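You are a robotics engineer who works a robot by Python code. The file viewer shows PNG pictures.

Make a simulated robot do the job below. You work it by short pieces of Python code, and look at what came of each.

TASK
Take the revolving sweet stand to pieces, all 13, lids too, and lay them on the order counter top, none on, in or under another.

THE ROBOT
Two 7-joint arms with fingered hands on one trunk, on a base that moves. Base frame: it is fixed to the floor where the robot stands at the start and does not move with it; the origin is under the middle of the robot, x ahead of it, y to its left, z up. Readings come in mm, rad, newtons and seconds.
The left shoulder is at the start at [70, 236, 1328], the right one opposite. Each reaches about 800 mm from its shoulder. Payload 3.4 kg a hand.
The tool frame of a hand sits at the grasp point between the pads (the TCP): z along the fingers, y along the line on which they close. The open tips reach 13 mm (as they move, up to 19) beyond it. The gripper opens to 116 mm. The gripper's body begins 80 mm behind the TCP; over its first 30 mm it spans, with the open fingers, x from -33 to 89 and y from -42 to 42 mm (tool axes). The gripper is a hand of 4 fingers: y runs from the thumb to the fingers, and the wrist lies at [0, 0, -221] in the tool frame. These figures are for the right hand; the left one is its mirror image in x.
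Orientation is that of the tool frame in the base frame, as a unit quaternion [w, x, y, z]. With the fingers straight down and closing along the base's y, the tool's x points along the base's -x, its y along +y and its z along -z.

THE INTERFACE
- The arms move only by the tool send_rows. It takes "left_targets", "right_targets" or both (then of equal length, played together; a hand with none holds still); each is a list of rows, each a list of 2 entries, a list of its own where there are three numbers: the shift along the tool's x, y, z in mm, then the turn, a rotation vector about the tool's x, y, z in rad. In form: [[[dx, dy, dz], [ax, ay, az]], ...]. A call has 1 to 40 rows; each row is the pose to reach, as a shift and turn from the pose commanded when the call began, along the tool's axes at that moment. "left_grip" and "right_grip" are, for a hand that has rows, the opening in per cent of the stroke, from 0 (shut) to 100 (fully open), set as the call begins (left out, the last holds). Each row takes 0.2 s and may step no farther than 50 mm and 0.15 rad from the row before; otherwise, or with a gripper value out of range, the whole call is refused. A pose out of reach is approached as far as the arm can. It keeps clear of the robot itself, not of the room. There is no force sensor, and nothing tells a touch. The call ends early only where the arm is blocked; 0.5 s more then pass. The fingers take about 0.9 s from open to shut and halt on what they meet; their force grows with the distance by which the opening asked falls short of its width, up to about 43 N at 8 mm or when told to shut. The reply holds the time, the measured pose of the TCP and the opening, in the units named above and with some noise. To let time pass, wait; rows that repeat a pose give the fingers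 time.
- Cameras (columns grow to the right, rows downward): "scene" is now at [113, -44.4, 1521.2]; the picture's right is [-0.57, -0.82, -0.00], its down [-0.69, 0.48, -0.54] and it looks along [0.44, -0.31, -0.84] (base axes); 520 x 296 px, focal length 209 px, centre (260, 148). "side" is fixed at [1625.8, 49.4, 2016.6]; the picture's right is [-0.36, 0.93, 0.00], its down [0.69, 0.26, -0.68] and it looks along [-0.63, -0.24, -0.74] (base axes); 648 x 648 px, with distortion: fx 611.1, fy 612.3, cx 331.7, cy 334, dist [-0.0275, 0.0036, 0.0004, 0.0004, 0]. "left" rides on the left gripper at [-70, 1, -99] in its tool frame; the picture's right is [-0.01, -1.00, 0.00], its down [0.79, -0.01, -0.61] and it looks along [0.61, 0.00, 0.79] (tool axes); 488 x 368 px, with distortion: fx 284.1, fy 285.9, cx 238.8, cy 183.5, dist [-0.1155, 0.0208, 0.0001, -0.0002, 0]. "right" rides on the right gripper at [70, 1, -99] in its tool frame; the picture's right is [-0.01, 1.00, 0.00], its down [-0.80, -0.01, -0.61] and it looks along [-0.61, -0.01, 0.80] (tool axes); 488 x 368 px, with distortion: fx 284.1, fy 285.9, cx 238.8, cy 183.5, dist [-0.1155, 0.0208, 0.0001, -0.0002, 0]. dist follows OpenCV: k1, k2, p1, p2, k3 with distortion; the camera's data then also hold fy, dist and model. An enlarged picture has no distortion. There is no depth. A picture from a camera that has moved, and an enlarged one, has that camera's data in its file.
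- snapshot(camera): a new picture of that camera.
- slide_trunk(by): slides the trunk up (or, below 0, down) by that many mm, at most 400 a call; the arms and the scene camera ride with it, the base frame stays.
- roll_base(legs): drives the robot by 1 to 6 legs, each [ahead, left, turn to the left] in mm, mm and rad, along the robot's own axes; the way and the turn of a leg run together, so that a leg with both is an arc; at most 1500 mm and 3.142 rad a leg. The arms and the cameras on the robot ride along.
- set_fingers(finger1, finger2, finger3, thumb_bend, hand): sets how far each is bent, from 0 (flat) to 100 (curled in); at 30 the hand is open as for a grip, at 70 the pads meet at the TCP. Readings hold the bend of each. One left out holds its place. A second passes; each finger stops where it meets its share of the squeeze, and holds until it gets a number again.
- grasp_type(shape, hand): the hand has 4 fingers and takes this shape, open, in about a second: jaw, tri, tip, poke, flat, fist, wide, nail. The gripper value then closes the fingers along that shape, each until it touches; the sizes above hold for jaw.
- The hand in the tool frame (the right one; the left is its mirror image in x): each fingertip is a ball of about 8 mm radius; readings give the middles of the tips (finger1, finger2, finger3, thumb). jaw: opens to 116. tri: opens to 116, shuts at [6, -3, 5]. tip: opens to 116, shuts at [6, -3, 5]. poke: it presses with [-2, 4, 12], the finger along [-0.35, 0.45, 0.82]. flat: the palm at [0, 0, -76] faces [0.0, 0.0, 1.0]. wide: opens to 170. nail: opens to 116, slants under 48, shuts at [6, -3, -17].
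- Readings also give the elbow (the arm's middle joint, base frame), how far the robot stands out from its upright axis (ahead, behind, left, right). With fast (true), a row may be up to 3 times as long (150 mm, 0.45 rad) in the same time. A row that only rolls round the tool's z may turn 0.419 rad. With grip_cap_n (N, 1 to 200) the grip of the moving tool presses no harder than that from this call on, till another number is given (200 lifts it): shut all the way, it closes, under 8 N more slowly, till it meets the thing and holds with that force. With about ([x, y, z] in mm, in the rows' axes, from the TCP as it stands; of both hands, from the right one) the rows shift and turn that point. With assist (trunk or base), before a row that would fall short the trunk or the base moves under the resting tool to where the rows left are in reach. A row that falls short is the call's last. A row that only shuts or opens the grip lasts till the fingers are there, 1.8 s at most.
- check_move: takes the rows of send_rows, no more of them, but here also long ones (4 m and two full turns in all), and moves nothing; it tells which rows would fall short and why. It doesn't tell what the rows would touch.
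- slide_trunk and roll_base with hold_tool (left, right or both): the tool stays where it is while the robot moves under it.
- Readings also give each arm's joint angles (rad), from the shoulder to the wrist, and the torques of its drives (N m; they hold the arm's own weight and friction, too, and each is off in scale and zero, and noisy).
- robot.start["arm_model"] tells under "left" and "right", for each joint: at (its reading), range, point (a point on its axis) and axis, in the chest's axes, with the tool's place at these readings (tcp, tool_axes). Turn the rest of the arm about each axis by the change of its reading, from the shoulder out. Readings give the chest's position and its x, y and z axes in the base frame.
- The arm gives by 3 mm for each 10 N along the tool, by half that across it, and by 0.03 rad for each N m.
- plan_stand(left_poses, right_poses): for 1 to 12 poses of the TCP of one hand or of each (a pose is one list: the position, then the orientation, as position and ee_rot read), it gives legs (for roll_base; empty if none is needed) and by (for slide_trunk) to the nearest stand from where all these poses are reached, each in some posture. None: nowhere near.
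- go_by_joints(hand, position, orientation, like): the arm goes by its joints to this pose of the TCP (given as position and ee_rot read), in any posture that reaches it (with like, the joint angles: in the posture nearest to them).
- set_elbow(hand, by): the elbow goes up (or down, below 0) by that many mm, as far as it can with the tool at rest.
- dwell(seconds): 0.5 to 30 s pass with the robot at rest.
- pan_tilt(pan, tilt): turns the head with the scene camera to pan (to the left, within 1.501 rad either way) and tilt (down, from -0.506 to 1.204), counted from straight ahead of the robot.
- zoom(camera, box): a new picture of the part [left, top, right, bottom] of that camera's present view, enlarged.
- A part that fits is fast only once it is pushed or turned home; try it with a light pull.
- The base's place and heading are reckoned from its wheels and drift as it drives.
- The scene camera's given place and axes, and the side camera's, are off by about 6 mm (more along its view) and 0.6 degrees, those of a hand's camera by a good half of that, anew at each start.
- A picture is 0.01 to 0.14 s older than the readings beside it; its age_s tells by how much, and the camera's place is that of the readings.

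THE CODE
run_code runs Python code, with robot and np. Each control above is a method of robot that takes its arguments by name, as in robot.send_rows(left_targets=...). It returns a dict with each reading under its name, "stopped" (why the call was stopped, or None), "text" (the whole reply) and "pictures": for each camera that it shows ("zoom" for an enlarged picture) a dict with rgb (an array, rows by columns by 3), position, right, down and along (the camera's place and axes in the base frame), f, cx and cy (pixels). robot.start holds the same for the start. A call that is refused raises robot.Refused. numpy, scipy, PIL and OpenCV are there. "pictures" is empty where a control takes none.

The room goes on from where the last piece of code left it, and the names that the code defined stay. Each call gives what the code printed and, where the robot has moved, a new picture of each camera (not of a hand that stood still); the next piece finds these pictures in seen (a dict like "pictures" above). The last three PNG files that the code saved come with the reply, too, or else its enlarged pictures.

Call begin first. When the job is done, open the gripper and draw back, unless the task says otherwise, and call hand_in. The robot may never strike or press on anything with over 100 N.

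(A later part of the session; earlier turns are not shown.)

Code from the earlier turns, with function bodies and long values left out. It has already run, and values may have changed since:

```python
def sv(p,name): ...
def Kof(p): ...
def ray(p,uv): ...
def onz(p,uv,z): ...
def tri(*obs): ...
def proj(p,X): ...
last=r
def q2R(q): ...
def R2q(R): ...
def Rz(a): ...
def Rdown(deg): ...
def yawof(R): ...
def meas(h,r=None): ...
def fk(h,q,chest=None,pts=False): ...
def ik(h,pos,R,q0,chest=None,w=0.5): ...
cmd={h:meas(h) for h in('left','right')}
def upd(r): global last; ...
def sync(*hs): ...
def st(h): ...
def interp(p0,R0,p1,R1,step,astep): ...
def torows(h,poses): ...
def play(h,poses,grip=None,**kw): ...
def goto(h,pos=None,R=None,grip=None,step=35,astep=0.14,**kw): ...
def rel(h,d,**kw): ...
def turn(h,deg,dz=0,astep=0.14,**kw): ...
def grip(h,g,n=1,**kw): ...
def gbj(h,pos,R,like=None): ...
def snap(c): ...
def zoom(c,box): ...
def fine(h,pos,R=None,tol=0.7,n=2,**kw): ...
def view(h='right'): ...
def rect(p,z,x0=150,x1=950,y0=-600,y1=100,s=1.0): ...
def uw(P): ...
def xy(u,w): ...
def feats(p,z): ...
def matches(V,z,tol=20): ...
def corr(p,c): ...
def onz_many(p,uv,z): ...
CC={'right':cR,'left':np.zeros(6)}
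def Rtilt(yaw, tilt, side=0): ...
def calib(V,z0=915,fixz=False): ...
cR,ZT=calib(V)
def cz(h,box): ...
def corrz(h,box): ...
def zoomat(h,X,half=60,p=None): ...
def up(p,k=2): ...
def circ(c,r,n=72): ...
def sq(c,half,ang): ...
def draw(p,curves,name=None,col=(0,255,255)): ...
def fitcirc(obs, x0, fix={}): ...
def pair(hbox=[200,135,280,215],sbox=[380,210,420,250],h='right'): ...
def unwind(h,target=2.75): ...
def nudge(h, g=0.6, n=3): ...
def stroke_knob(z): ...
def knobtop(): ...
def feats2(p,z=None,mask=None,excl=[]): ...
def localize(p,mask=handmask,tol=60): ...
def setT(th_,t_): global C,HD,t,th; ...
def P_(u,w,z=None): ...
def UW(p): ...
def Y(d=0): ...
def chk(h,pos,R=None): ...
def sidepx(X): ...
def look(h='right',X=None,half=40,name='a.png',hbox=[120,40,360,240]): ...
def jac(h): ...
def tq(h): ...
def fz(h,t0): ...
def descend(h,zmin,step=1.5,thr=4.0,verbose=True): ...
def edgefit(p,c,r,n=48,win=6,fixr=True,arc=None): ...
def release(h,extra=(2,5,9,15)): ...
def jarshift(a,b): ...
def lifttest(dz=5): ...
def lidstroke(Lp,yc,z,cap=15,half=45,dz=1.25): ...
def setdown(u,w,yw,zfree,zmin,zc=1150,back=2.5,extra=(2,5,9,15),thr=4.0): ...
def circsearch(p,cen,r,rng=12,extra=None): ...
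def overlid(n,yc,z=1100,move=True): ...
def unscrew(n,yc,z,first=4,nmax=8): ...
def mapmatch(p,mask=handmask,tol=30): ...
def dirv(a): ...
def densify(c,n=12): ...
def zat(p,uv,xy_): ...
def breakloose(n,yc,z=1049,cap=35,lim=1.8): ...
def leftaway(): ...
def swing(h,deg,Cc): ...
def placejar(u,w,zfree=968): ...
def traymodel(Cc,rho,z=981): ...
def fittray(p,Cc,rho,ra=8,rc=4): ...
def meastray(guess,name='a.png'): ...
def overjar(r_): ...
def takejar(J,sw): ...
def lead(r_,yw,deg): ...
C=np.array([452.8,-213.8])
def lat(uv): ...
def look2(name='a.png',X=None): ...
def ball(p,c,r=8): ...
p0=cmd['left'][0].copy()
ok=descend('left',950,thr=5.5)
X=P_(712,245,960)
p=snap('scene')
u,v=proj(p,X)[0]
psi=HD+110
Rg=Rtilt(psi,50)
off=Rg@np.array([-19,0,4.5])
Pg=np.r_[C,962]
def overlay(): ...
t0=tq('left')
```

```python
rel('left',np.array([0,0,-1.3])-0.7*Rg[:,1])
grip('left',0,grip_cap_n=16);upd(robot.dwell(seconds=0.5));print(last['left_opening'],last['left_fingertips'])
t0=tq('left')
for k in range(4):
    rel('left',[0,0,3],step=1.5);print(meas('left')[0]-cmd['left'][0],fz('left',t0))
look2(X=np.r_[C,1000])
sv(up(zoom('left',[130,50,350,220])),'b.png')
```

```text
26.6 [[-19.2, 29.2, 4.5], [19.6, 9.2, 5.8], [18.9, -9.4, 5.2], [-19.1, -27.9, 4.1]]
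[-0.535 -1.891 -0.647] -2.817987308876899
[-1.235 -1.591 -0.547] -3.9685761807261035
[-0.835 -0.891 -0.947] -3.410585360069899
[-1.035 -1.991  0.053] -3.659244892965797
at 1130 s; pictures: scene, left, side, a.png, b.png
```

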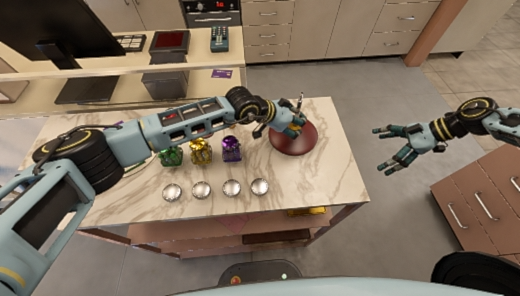

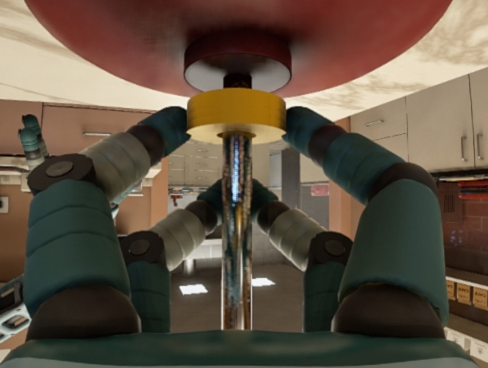

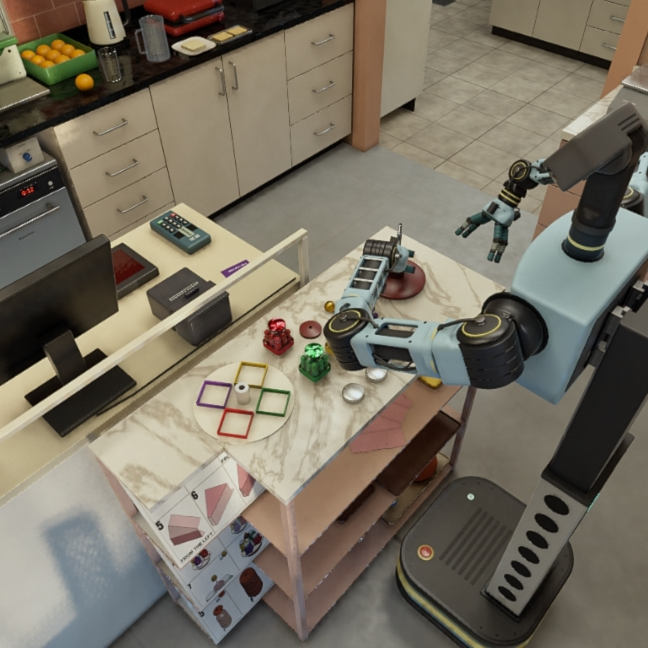

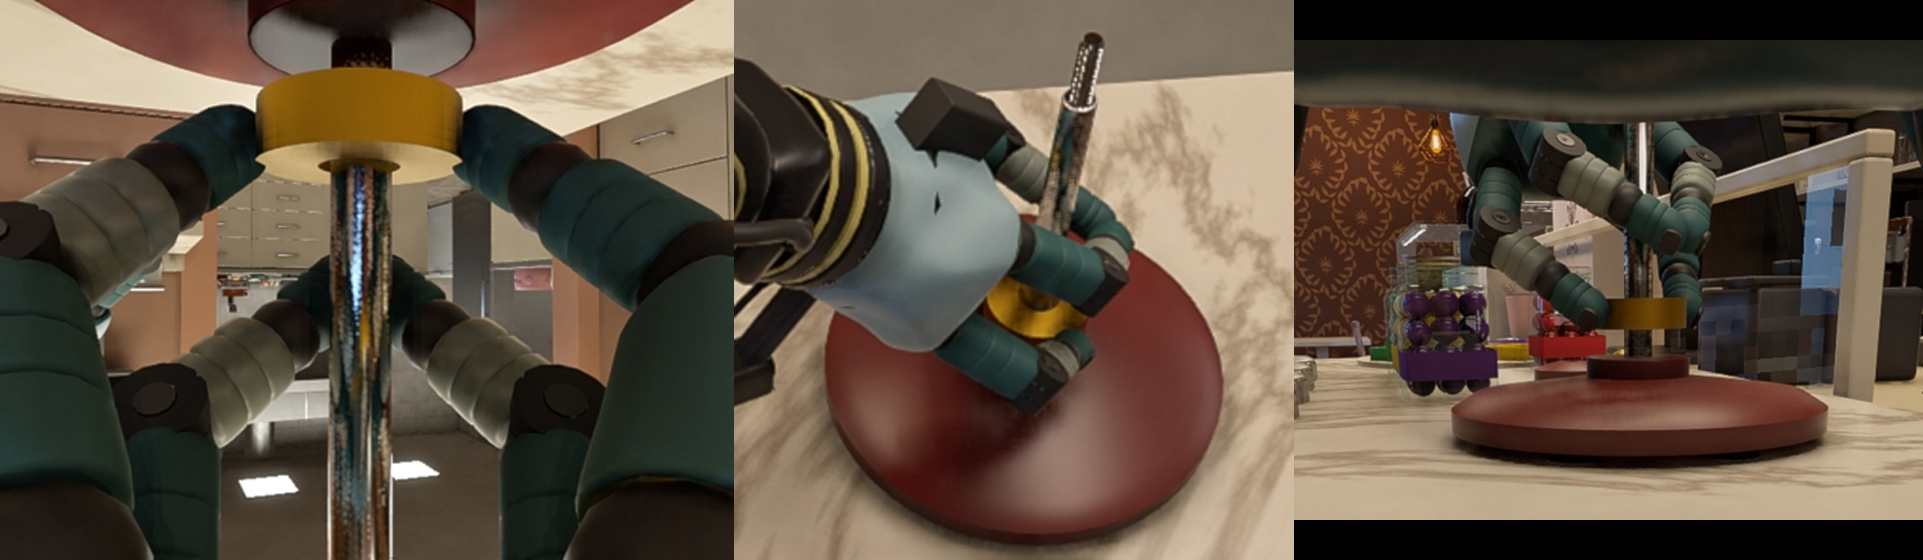

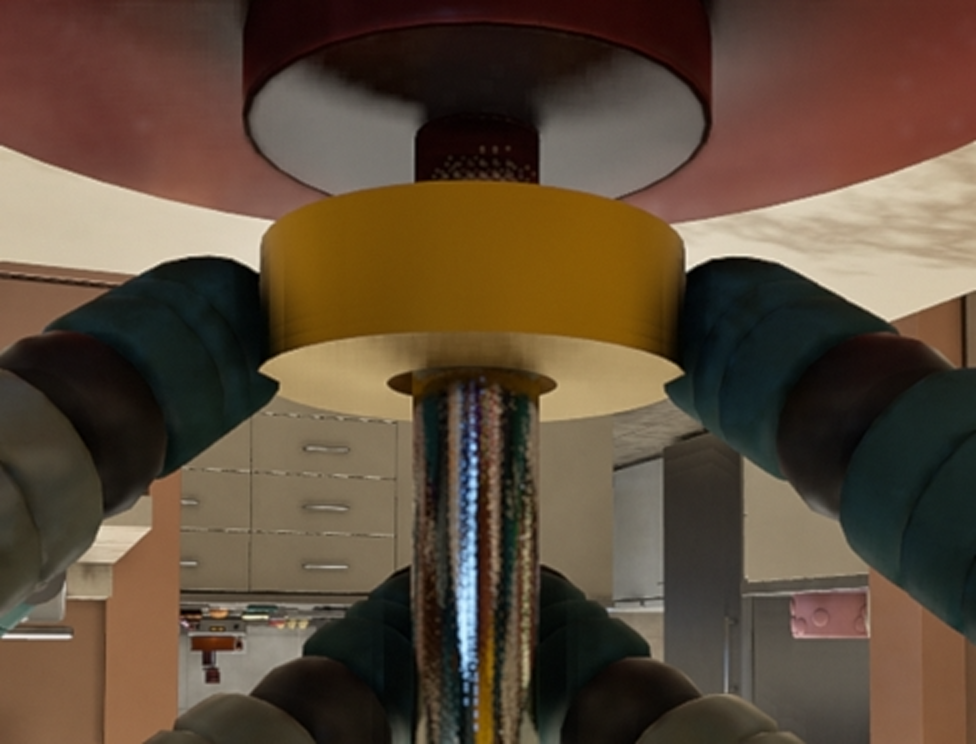

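```python
t0=tq('left')
for k in range(16):
    tp=tq('left');rel('left',[0,0,10],step=3.4);f=fz('left',t0);print(k,meas('left')[0]-cmd['left'][0],'%.1f %.1f'%(f,fz('left',tp)))
    if fz('left',tp)<-3.5 or f<-6: break
look2(X=np.r_[C,1100]);st('left');print(last['left_fingertips'])
```

```text
0 [ 0.365 -1.491  0.653] -0.1 -0.1
1 [-0.735 -1.691  0.453] 0.1 0.3
2 [-0.435 -1.691  1.253] 0.4 0.3
3 [-0.135 -3.191  0.653] 1.2 0.8
4 [-0.935 -2.091 -0.747] -0.8 -2.0
5 [ 0.365 -2.091  0.853] 0.4 1.2
6 [-0.335 -0.791  0.253] -0.3 -0.6
7 [-0.135 -0.891  1.153] 0.6 0.9
8 [ 0.265 -1.791  0.453] 0.0 -0.5
9 [-1.235 -2.891  0.053] -0.6 -0.6
10 [ 1.365 -1.591  1.653] 0.5 1.1
11 [ 0.365 -1.591  1.353] 1.0 0.6
12 [-1.535 -0.291 -0.447] 0.7 -0.2
13 [-0.435 -1.091  0.253] 0.5 -0.2
14 [-0.835 -0.191 -0.347] 0.5 0.1
15 [-1.335 -0.391  1.553] 0.8 0.4
left t 1148.6 pos [ 442.  -214.9 1151.7] yaw 0.2 z-axis [-0.767 -0.002 -0.642] open 22.7 q [ 1.351  0.269 -1.325  1.552 -1.808  0.874  1.592] stopped None
[[-19.1, 24.6, 4.3], [19.1, 4.3, 3.6], [18.6, -5.5, 3.8], [-18.8, -24.0, 4.5]]
at 1149 s; pictures: scene, left, side, a.png
```

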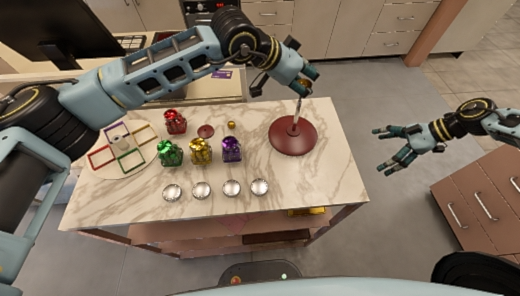

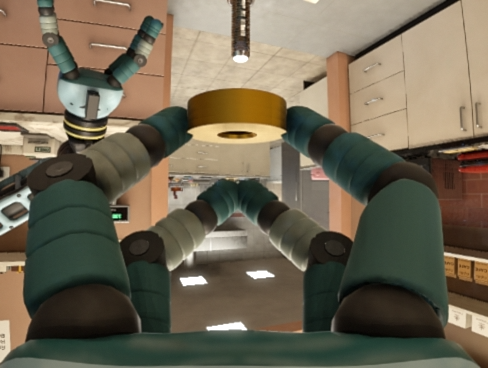

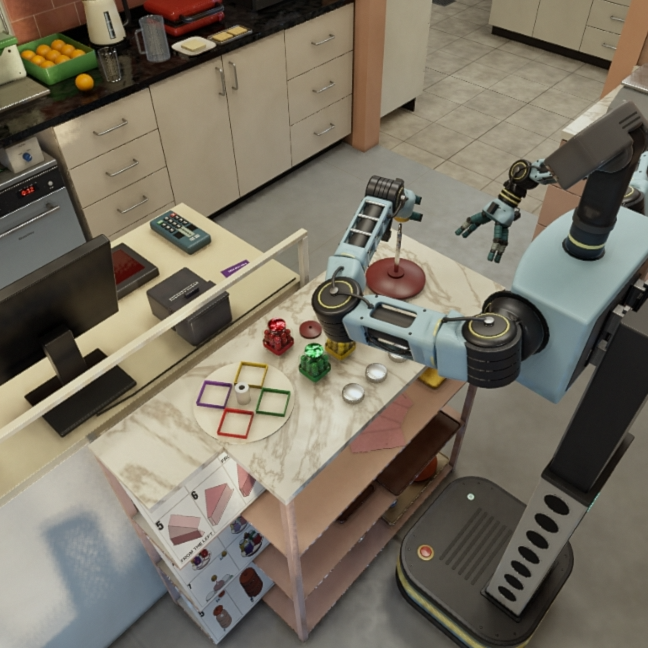

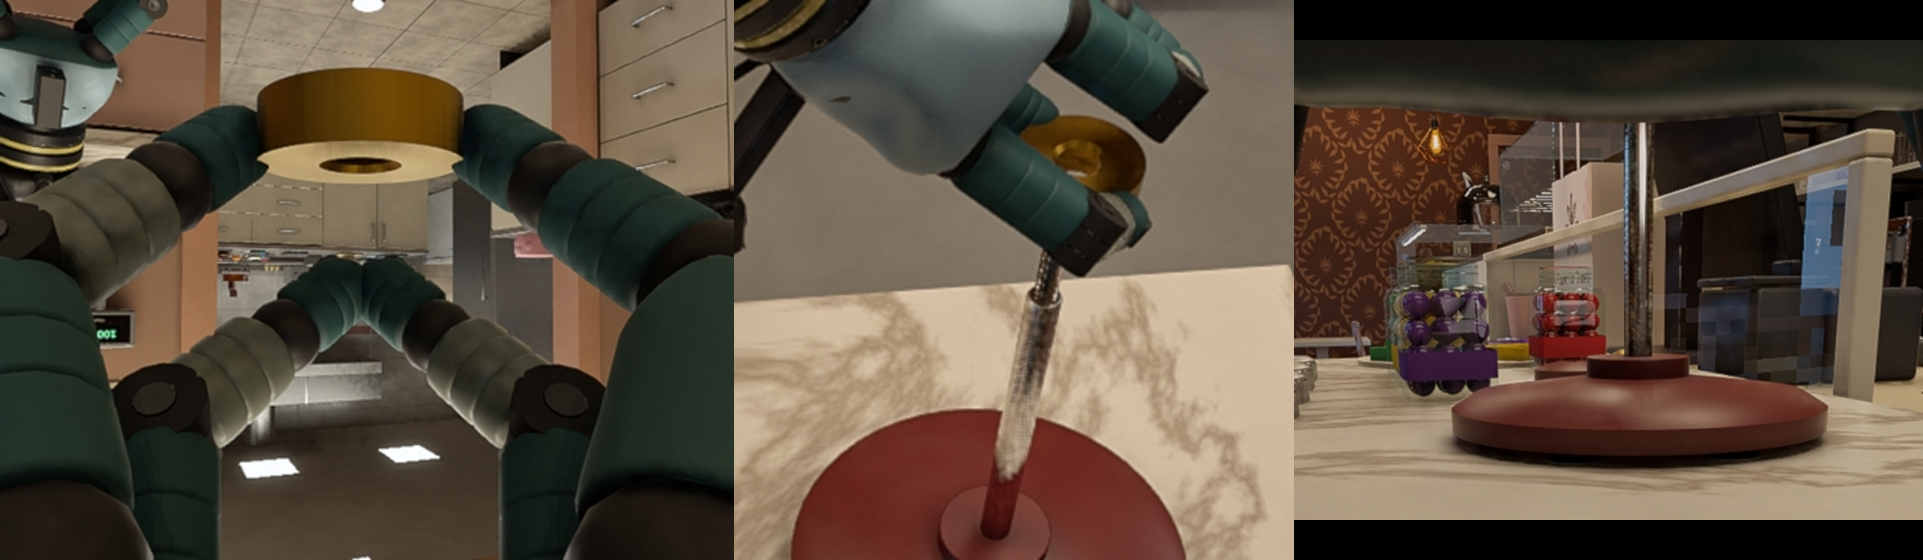

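```python
R2_=Rtilt(HD+90,50);off2=R2_@np.array([-19,0,4.5])
ok=goto('left',P_(400,170,1135)-off,step=18)
if ok: ok=goto('left',P_(620,65,1080)-off2,R2_,step=15,astep=0.05)
st('left')
if ok: ok=goto('left',P_(620,65,960)-off2,step=15)
if ok: ok=goto('left',P_(620,65,941)-off2,step=8)
st('left')
if ok:
    ok=descend('left',925-off2[2],thr=4);print(ok,meas('left')[0]+off2)
X=P_(650,65,950)
p=snap('scene');u,v=proj(p,X)[0];sv(up(zoom('scene',[max(0,u-70),v-40,u+60,v+40])),'a.png');sv(up(zoom('left',[130,50,350,220])),'b.png')
```

```text
left t 1157.0 pos [ 923.6 -212.2 1097.5] yaw -19.9 z-axis [-0.723  0.26  -0.64 ] open 22.9 q [ 0.852  1.74  -1.093  1.957 -0.637  1.222 -0.054] stopped None
left t 1161.4 pos [ 923.6 -213.6  960.4] yaw -19.9 z-axis [-0.723  0.26  -0.64 ] open 21.9 q [ 0.67   1.522 -1.248  1.749 -0.689  1.035 -0.319] stopped None
z 955.4 meas 956.2 f 0.2
z 953.9 meas 952.7 f -0.1
z 952.4 meas 952.2 f 0.6
z 950.9 meas 951.1 f -1.4
z 949.4 meas 950.7 f -0.2
z 947.9 meas 949.0 f -0.3
z 946.4 meas 947.5 f 0.3
z 944.9 meas 946.4 f 1.6
z 943.4 meas 946.3 f 5.5
True [ 931.24  -215.09   928.853]
at 1170 s; pictures: scene, left, side, a.png, b.png
```

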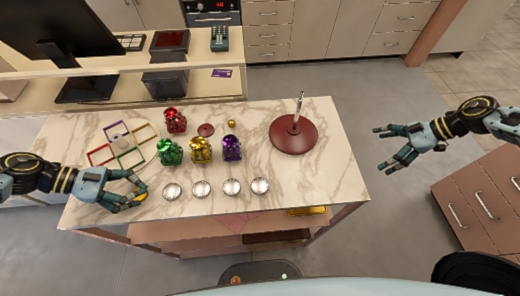

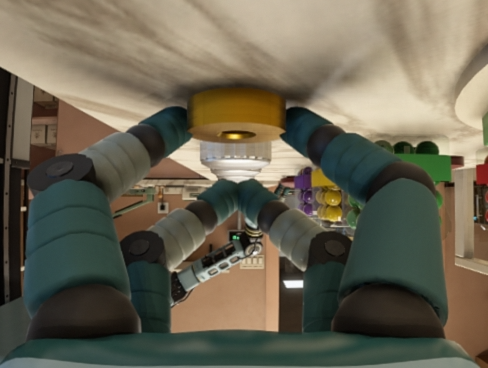

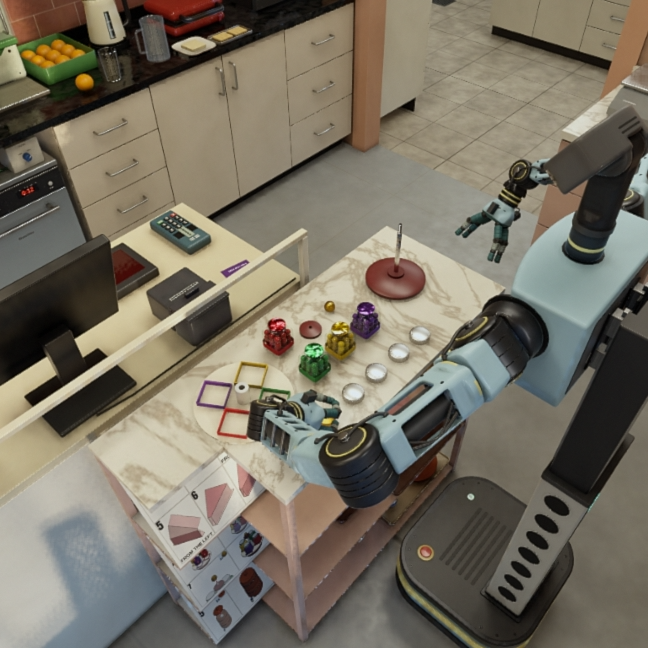

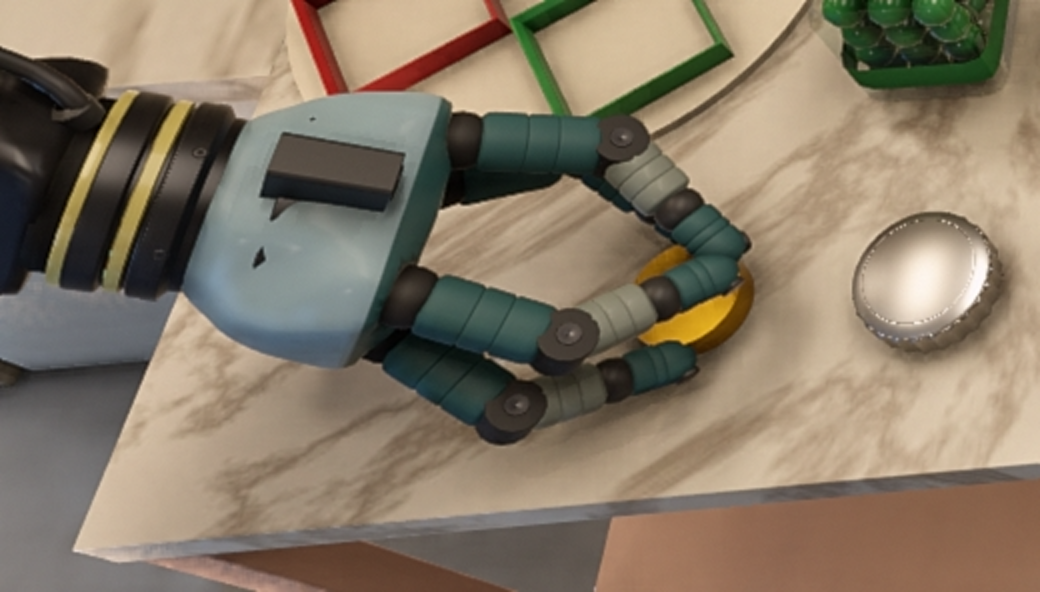

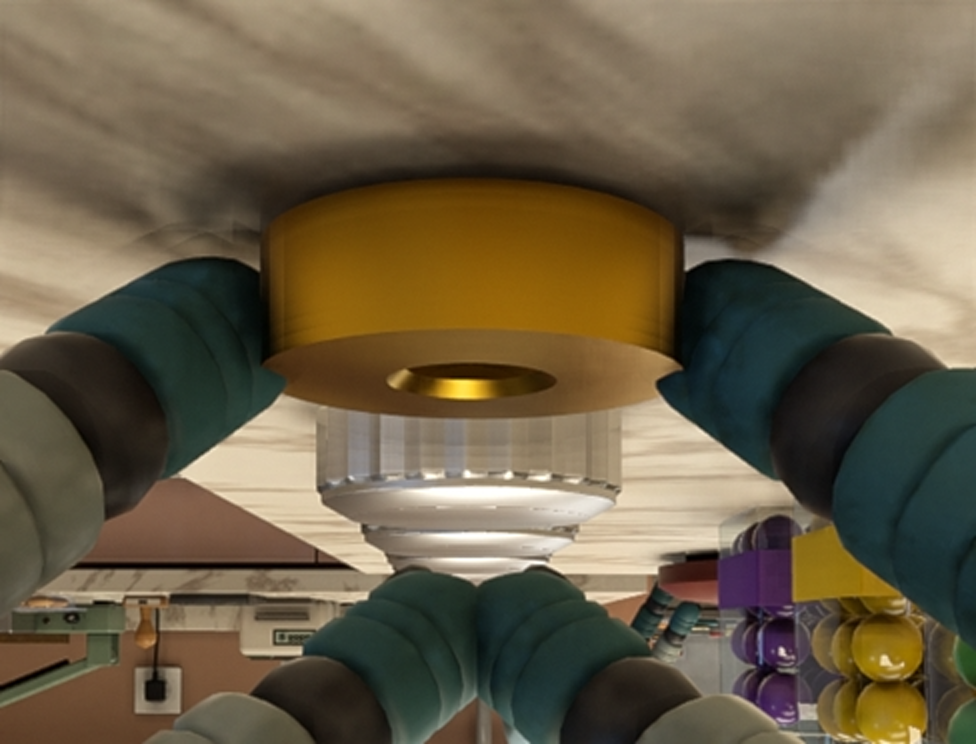

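```python
rel('left',[0,0,2.5])
for g in (26,31,36,42,52): grip('left',g,n=2)
rel('left',[0,0,30],step=8);rel('left',[0,0,130],step=25)
goto('left',P_(600,170,1200),Y(90),grip=100,astep=0.1);st('left')
rel('right',[0,0,220],step=30);goto('right',P_(150,170,1230),Y(90));st('right')
upd(robot.dwell(seconds=1))
pa=corr(snap('left'),CC['left']);pb=corr(snap('right'),cR)
sv(up(zoom('scene',[10,80,390,240])),'a.png')
```

```text
left t 1182.3 pos [ 877.8 -309.  1199.6] yaw -19.7 z-axis [-0.008  0.003 -1.   ] open 115.4 q [ 1.44   0.99  -1.004  1.749 -1.555  2.03   0.744] stopped None
right t 1188.0 pos [ 455.8 -152.2 1231. ] yaw -20.0 z-axis [-0.002 -0.002 -1.   ] open 116.0 q [ 1.873  0.731 -1.457  1.712 -1.3    1.847  1.037] stopped None
at 1189 s; pictures: scene, right, left, side, a.png
```

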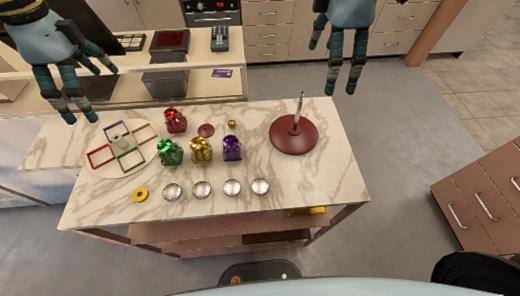

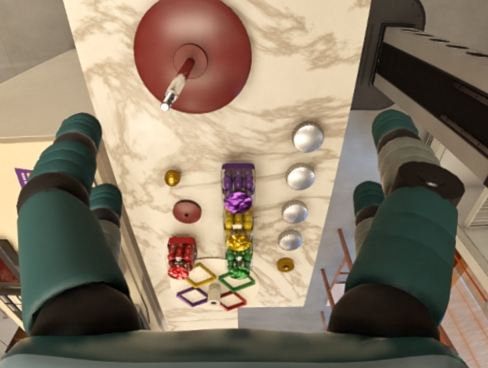

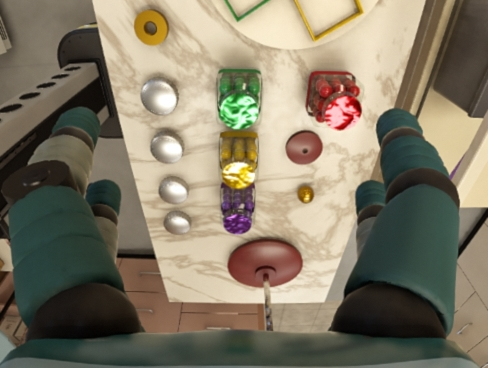

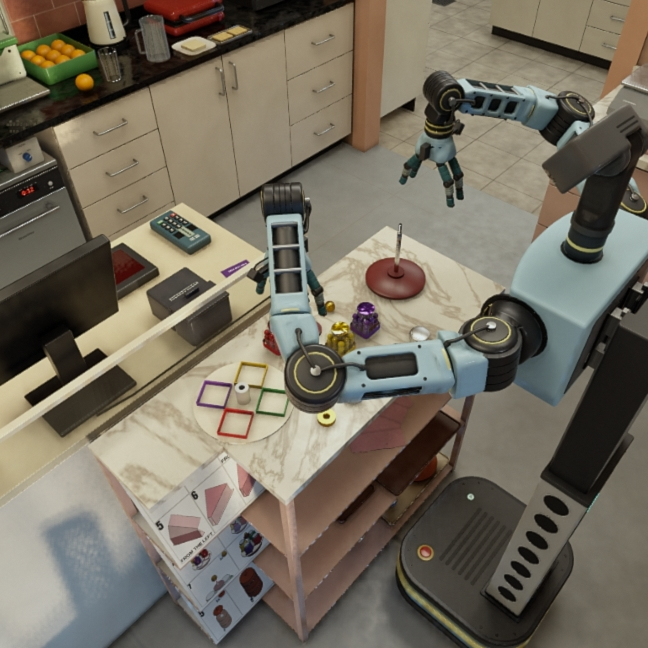

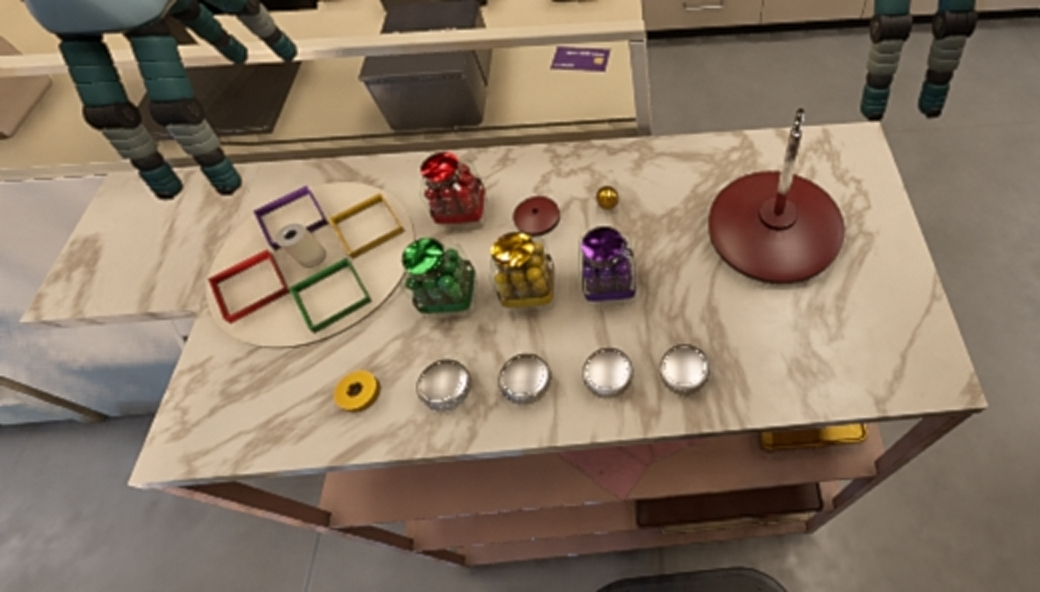

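```python
goto('left',P_(800,100,1200),Y(60));goto('right',P_(0,120,1230))
r=upd(robot.roll_base(legs=[[-110,0,0]]));print(r['stopped'],r['robot x, y, heading']);sync()
upd(robot.pan_tilt(pan=0.1,tilt=0.85));upd(robot.dwell(seconds=3))
st('left');st('right')
sv(up(zoom('scene',[70,80,450,250])),'a.png');sv(zoom('side',[170,200,450,480]),'b.png')
```

```text
None [800.0, 324.9, -1.918]
left t 1198.4 pos [1126.2 -206.4 1199.2] yaw -50.1 z-axis [ 0.  0. -1.] open 115.4 q [ 1.365  1.518 -0.96   1.695 -1.531  1.972 -0.347] stopped None
right t 1198.4 pos [ 370.2   49.2 1229.1] yaw -20.3 z-axis [ 0.003  0.004 -1.   ] open 116.0 q [ 1.943  1.225 -1.491  1.918 -1.292  1.929  0.756] stopped None
at 1198 s; pictures: scene, right, left, side, a.png, b.png
```

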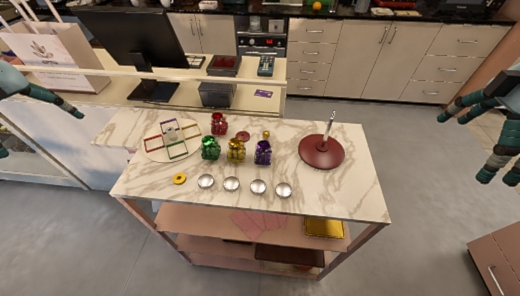

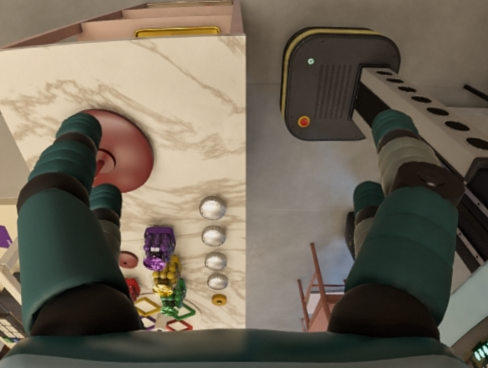

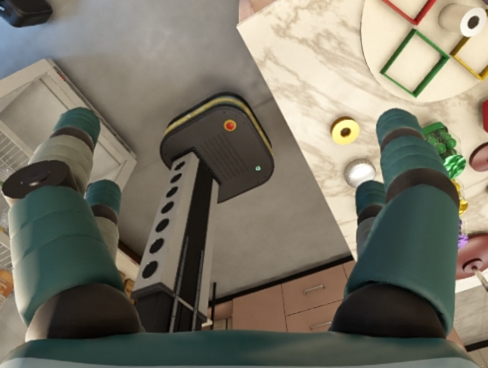

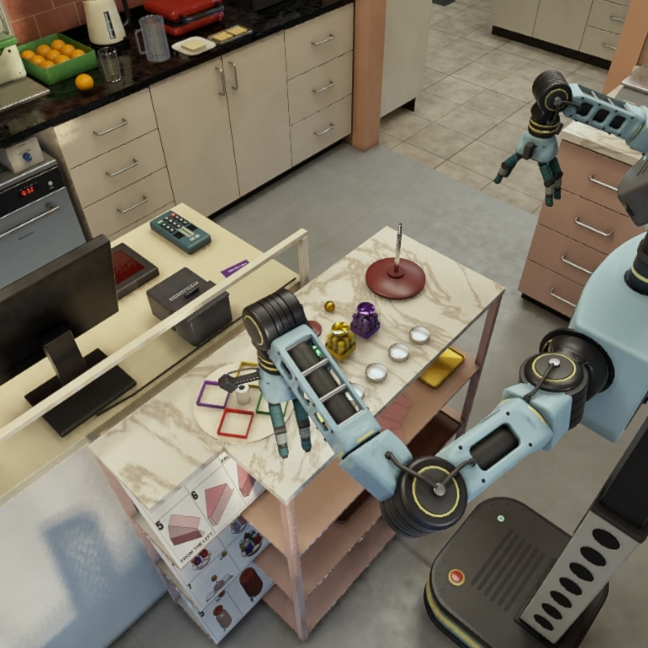

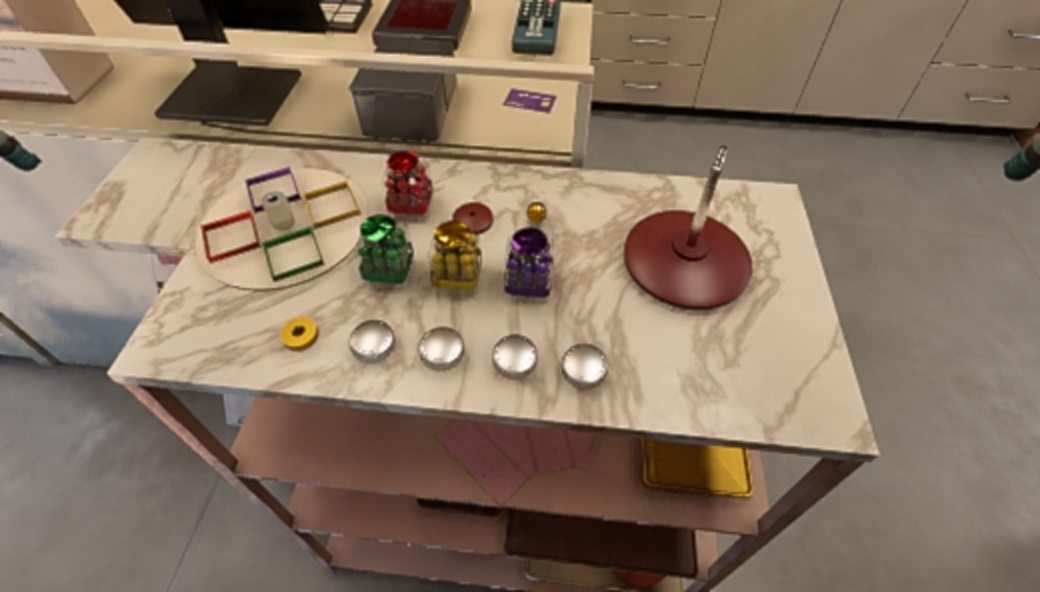

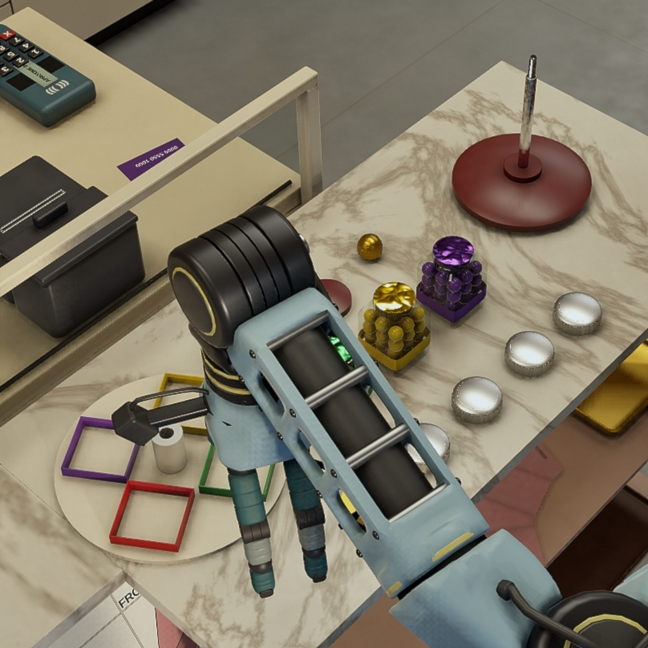

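Request:
hand_in()

```text
Handed in.
```

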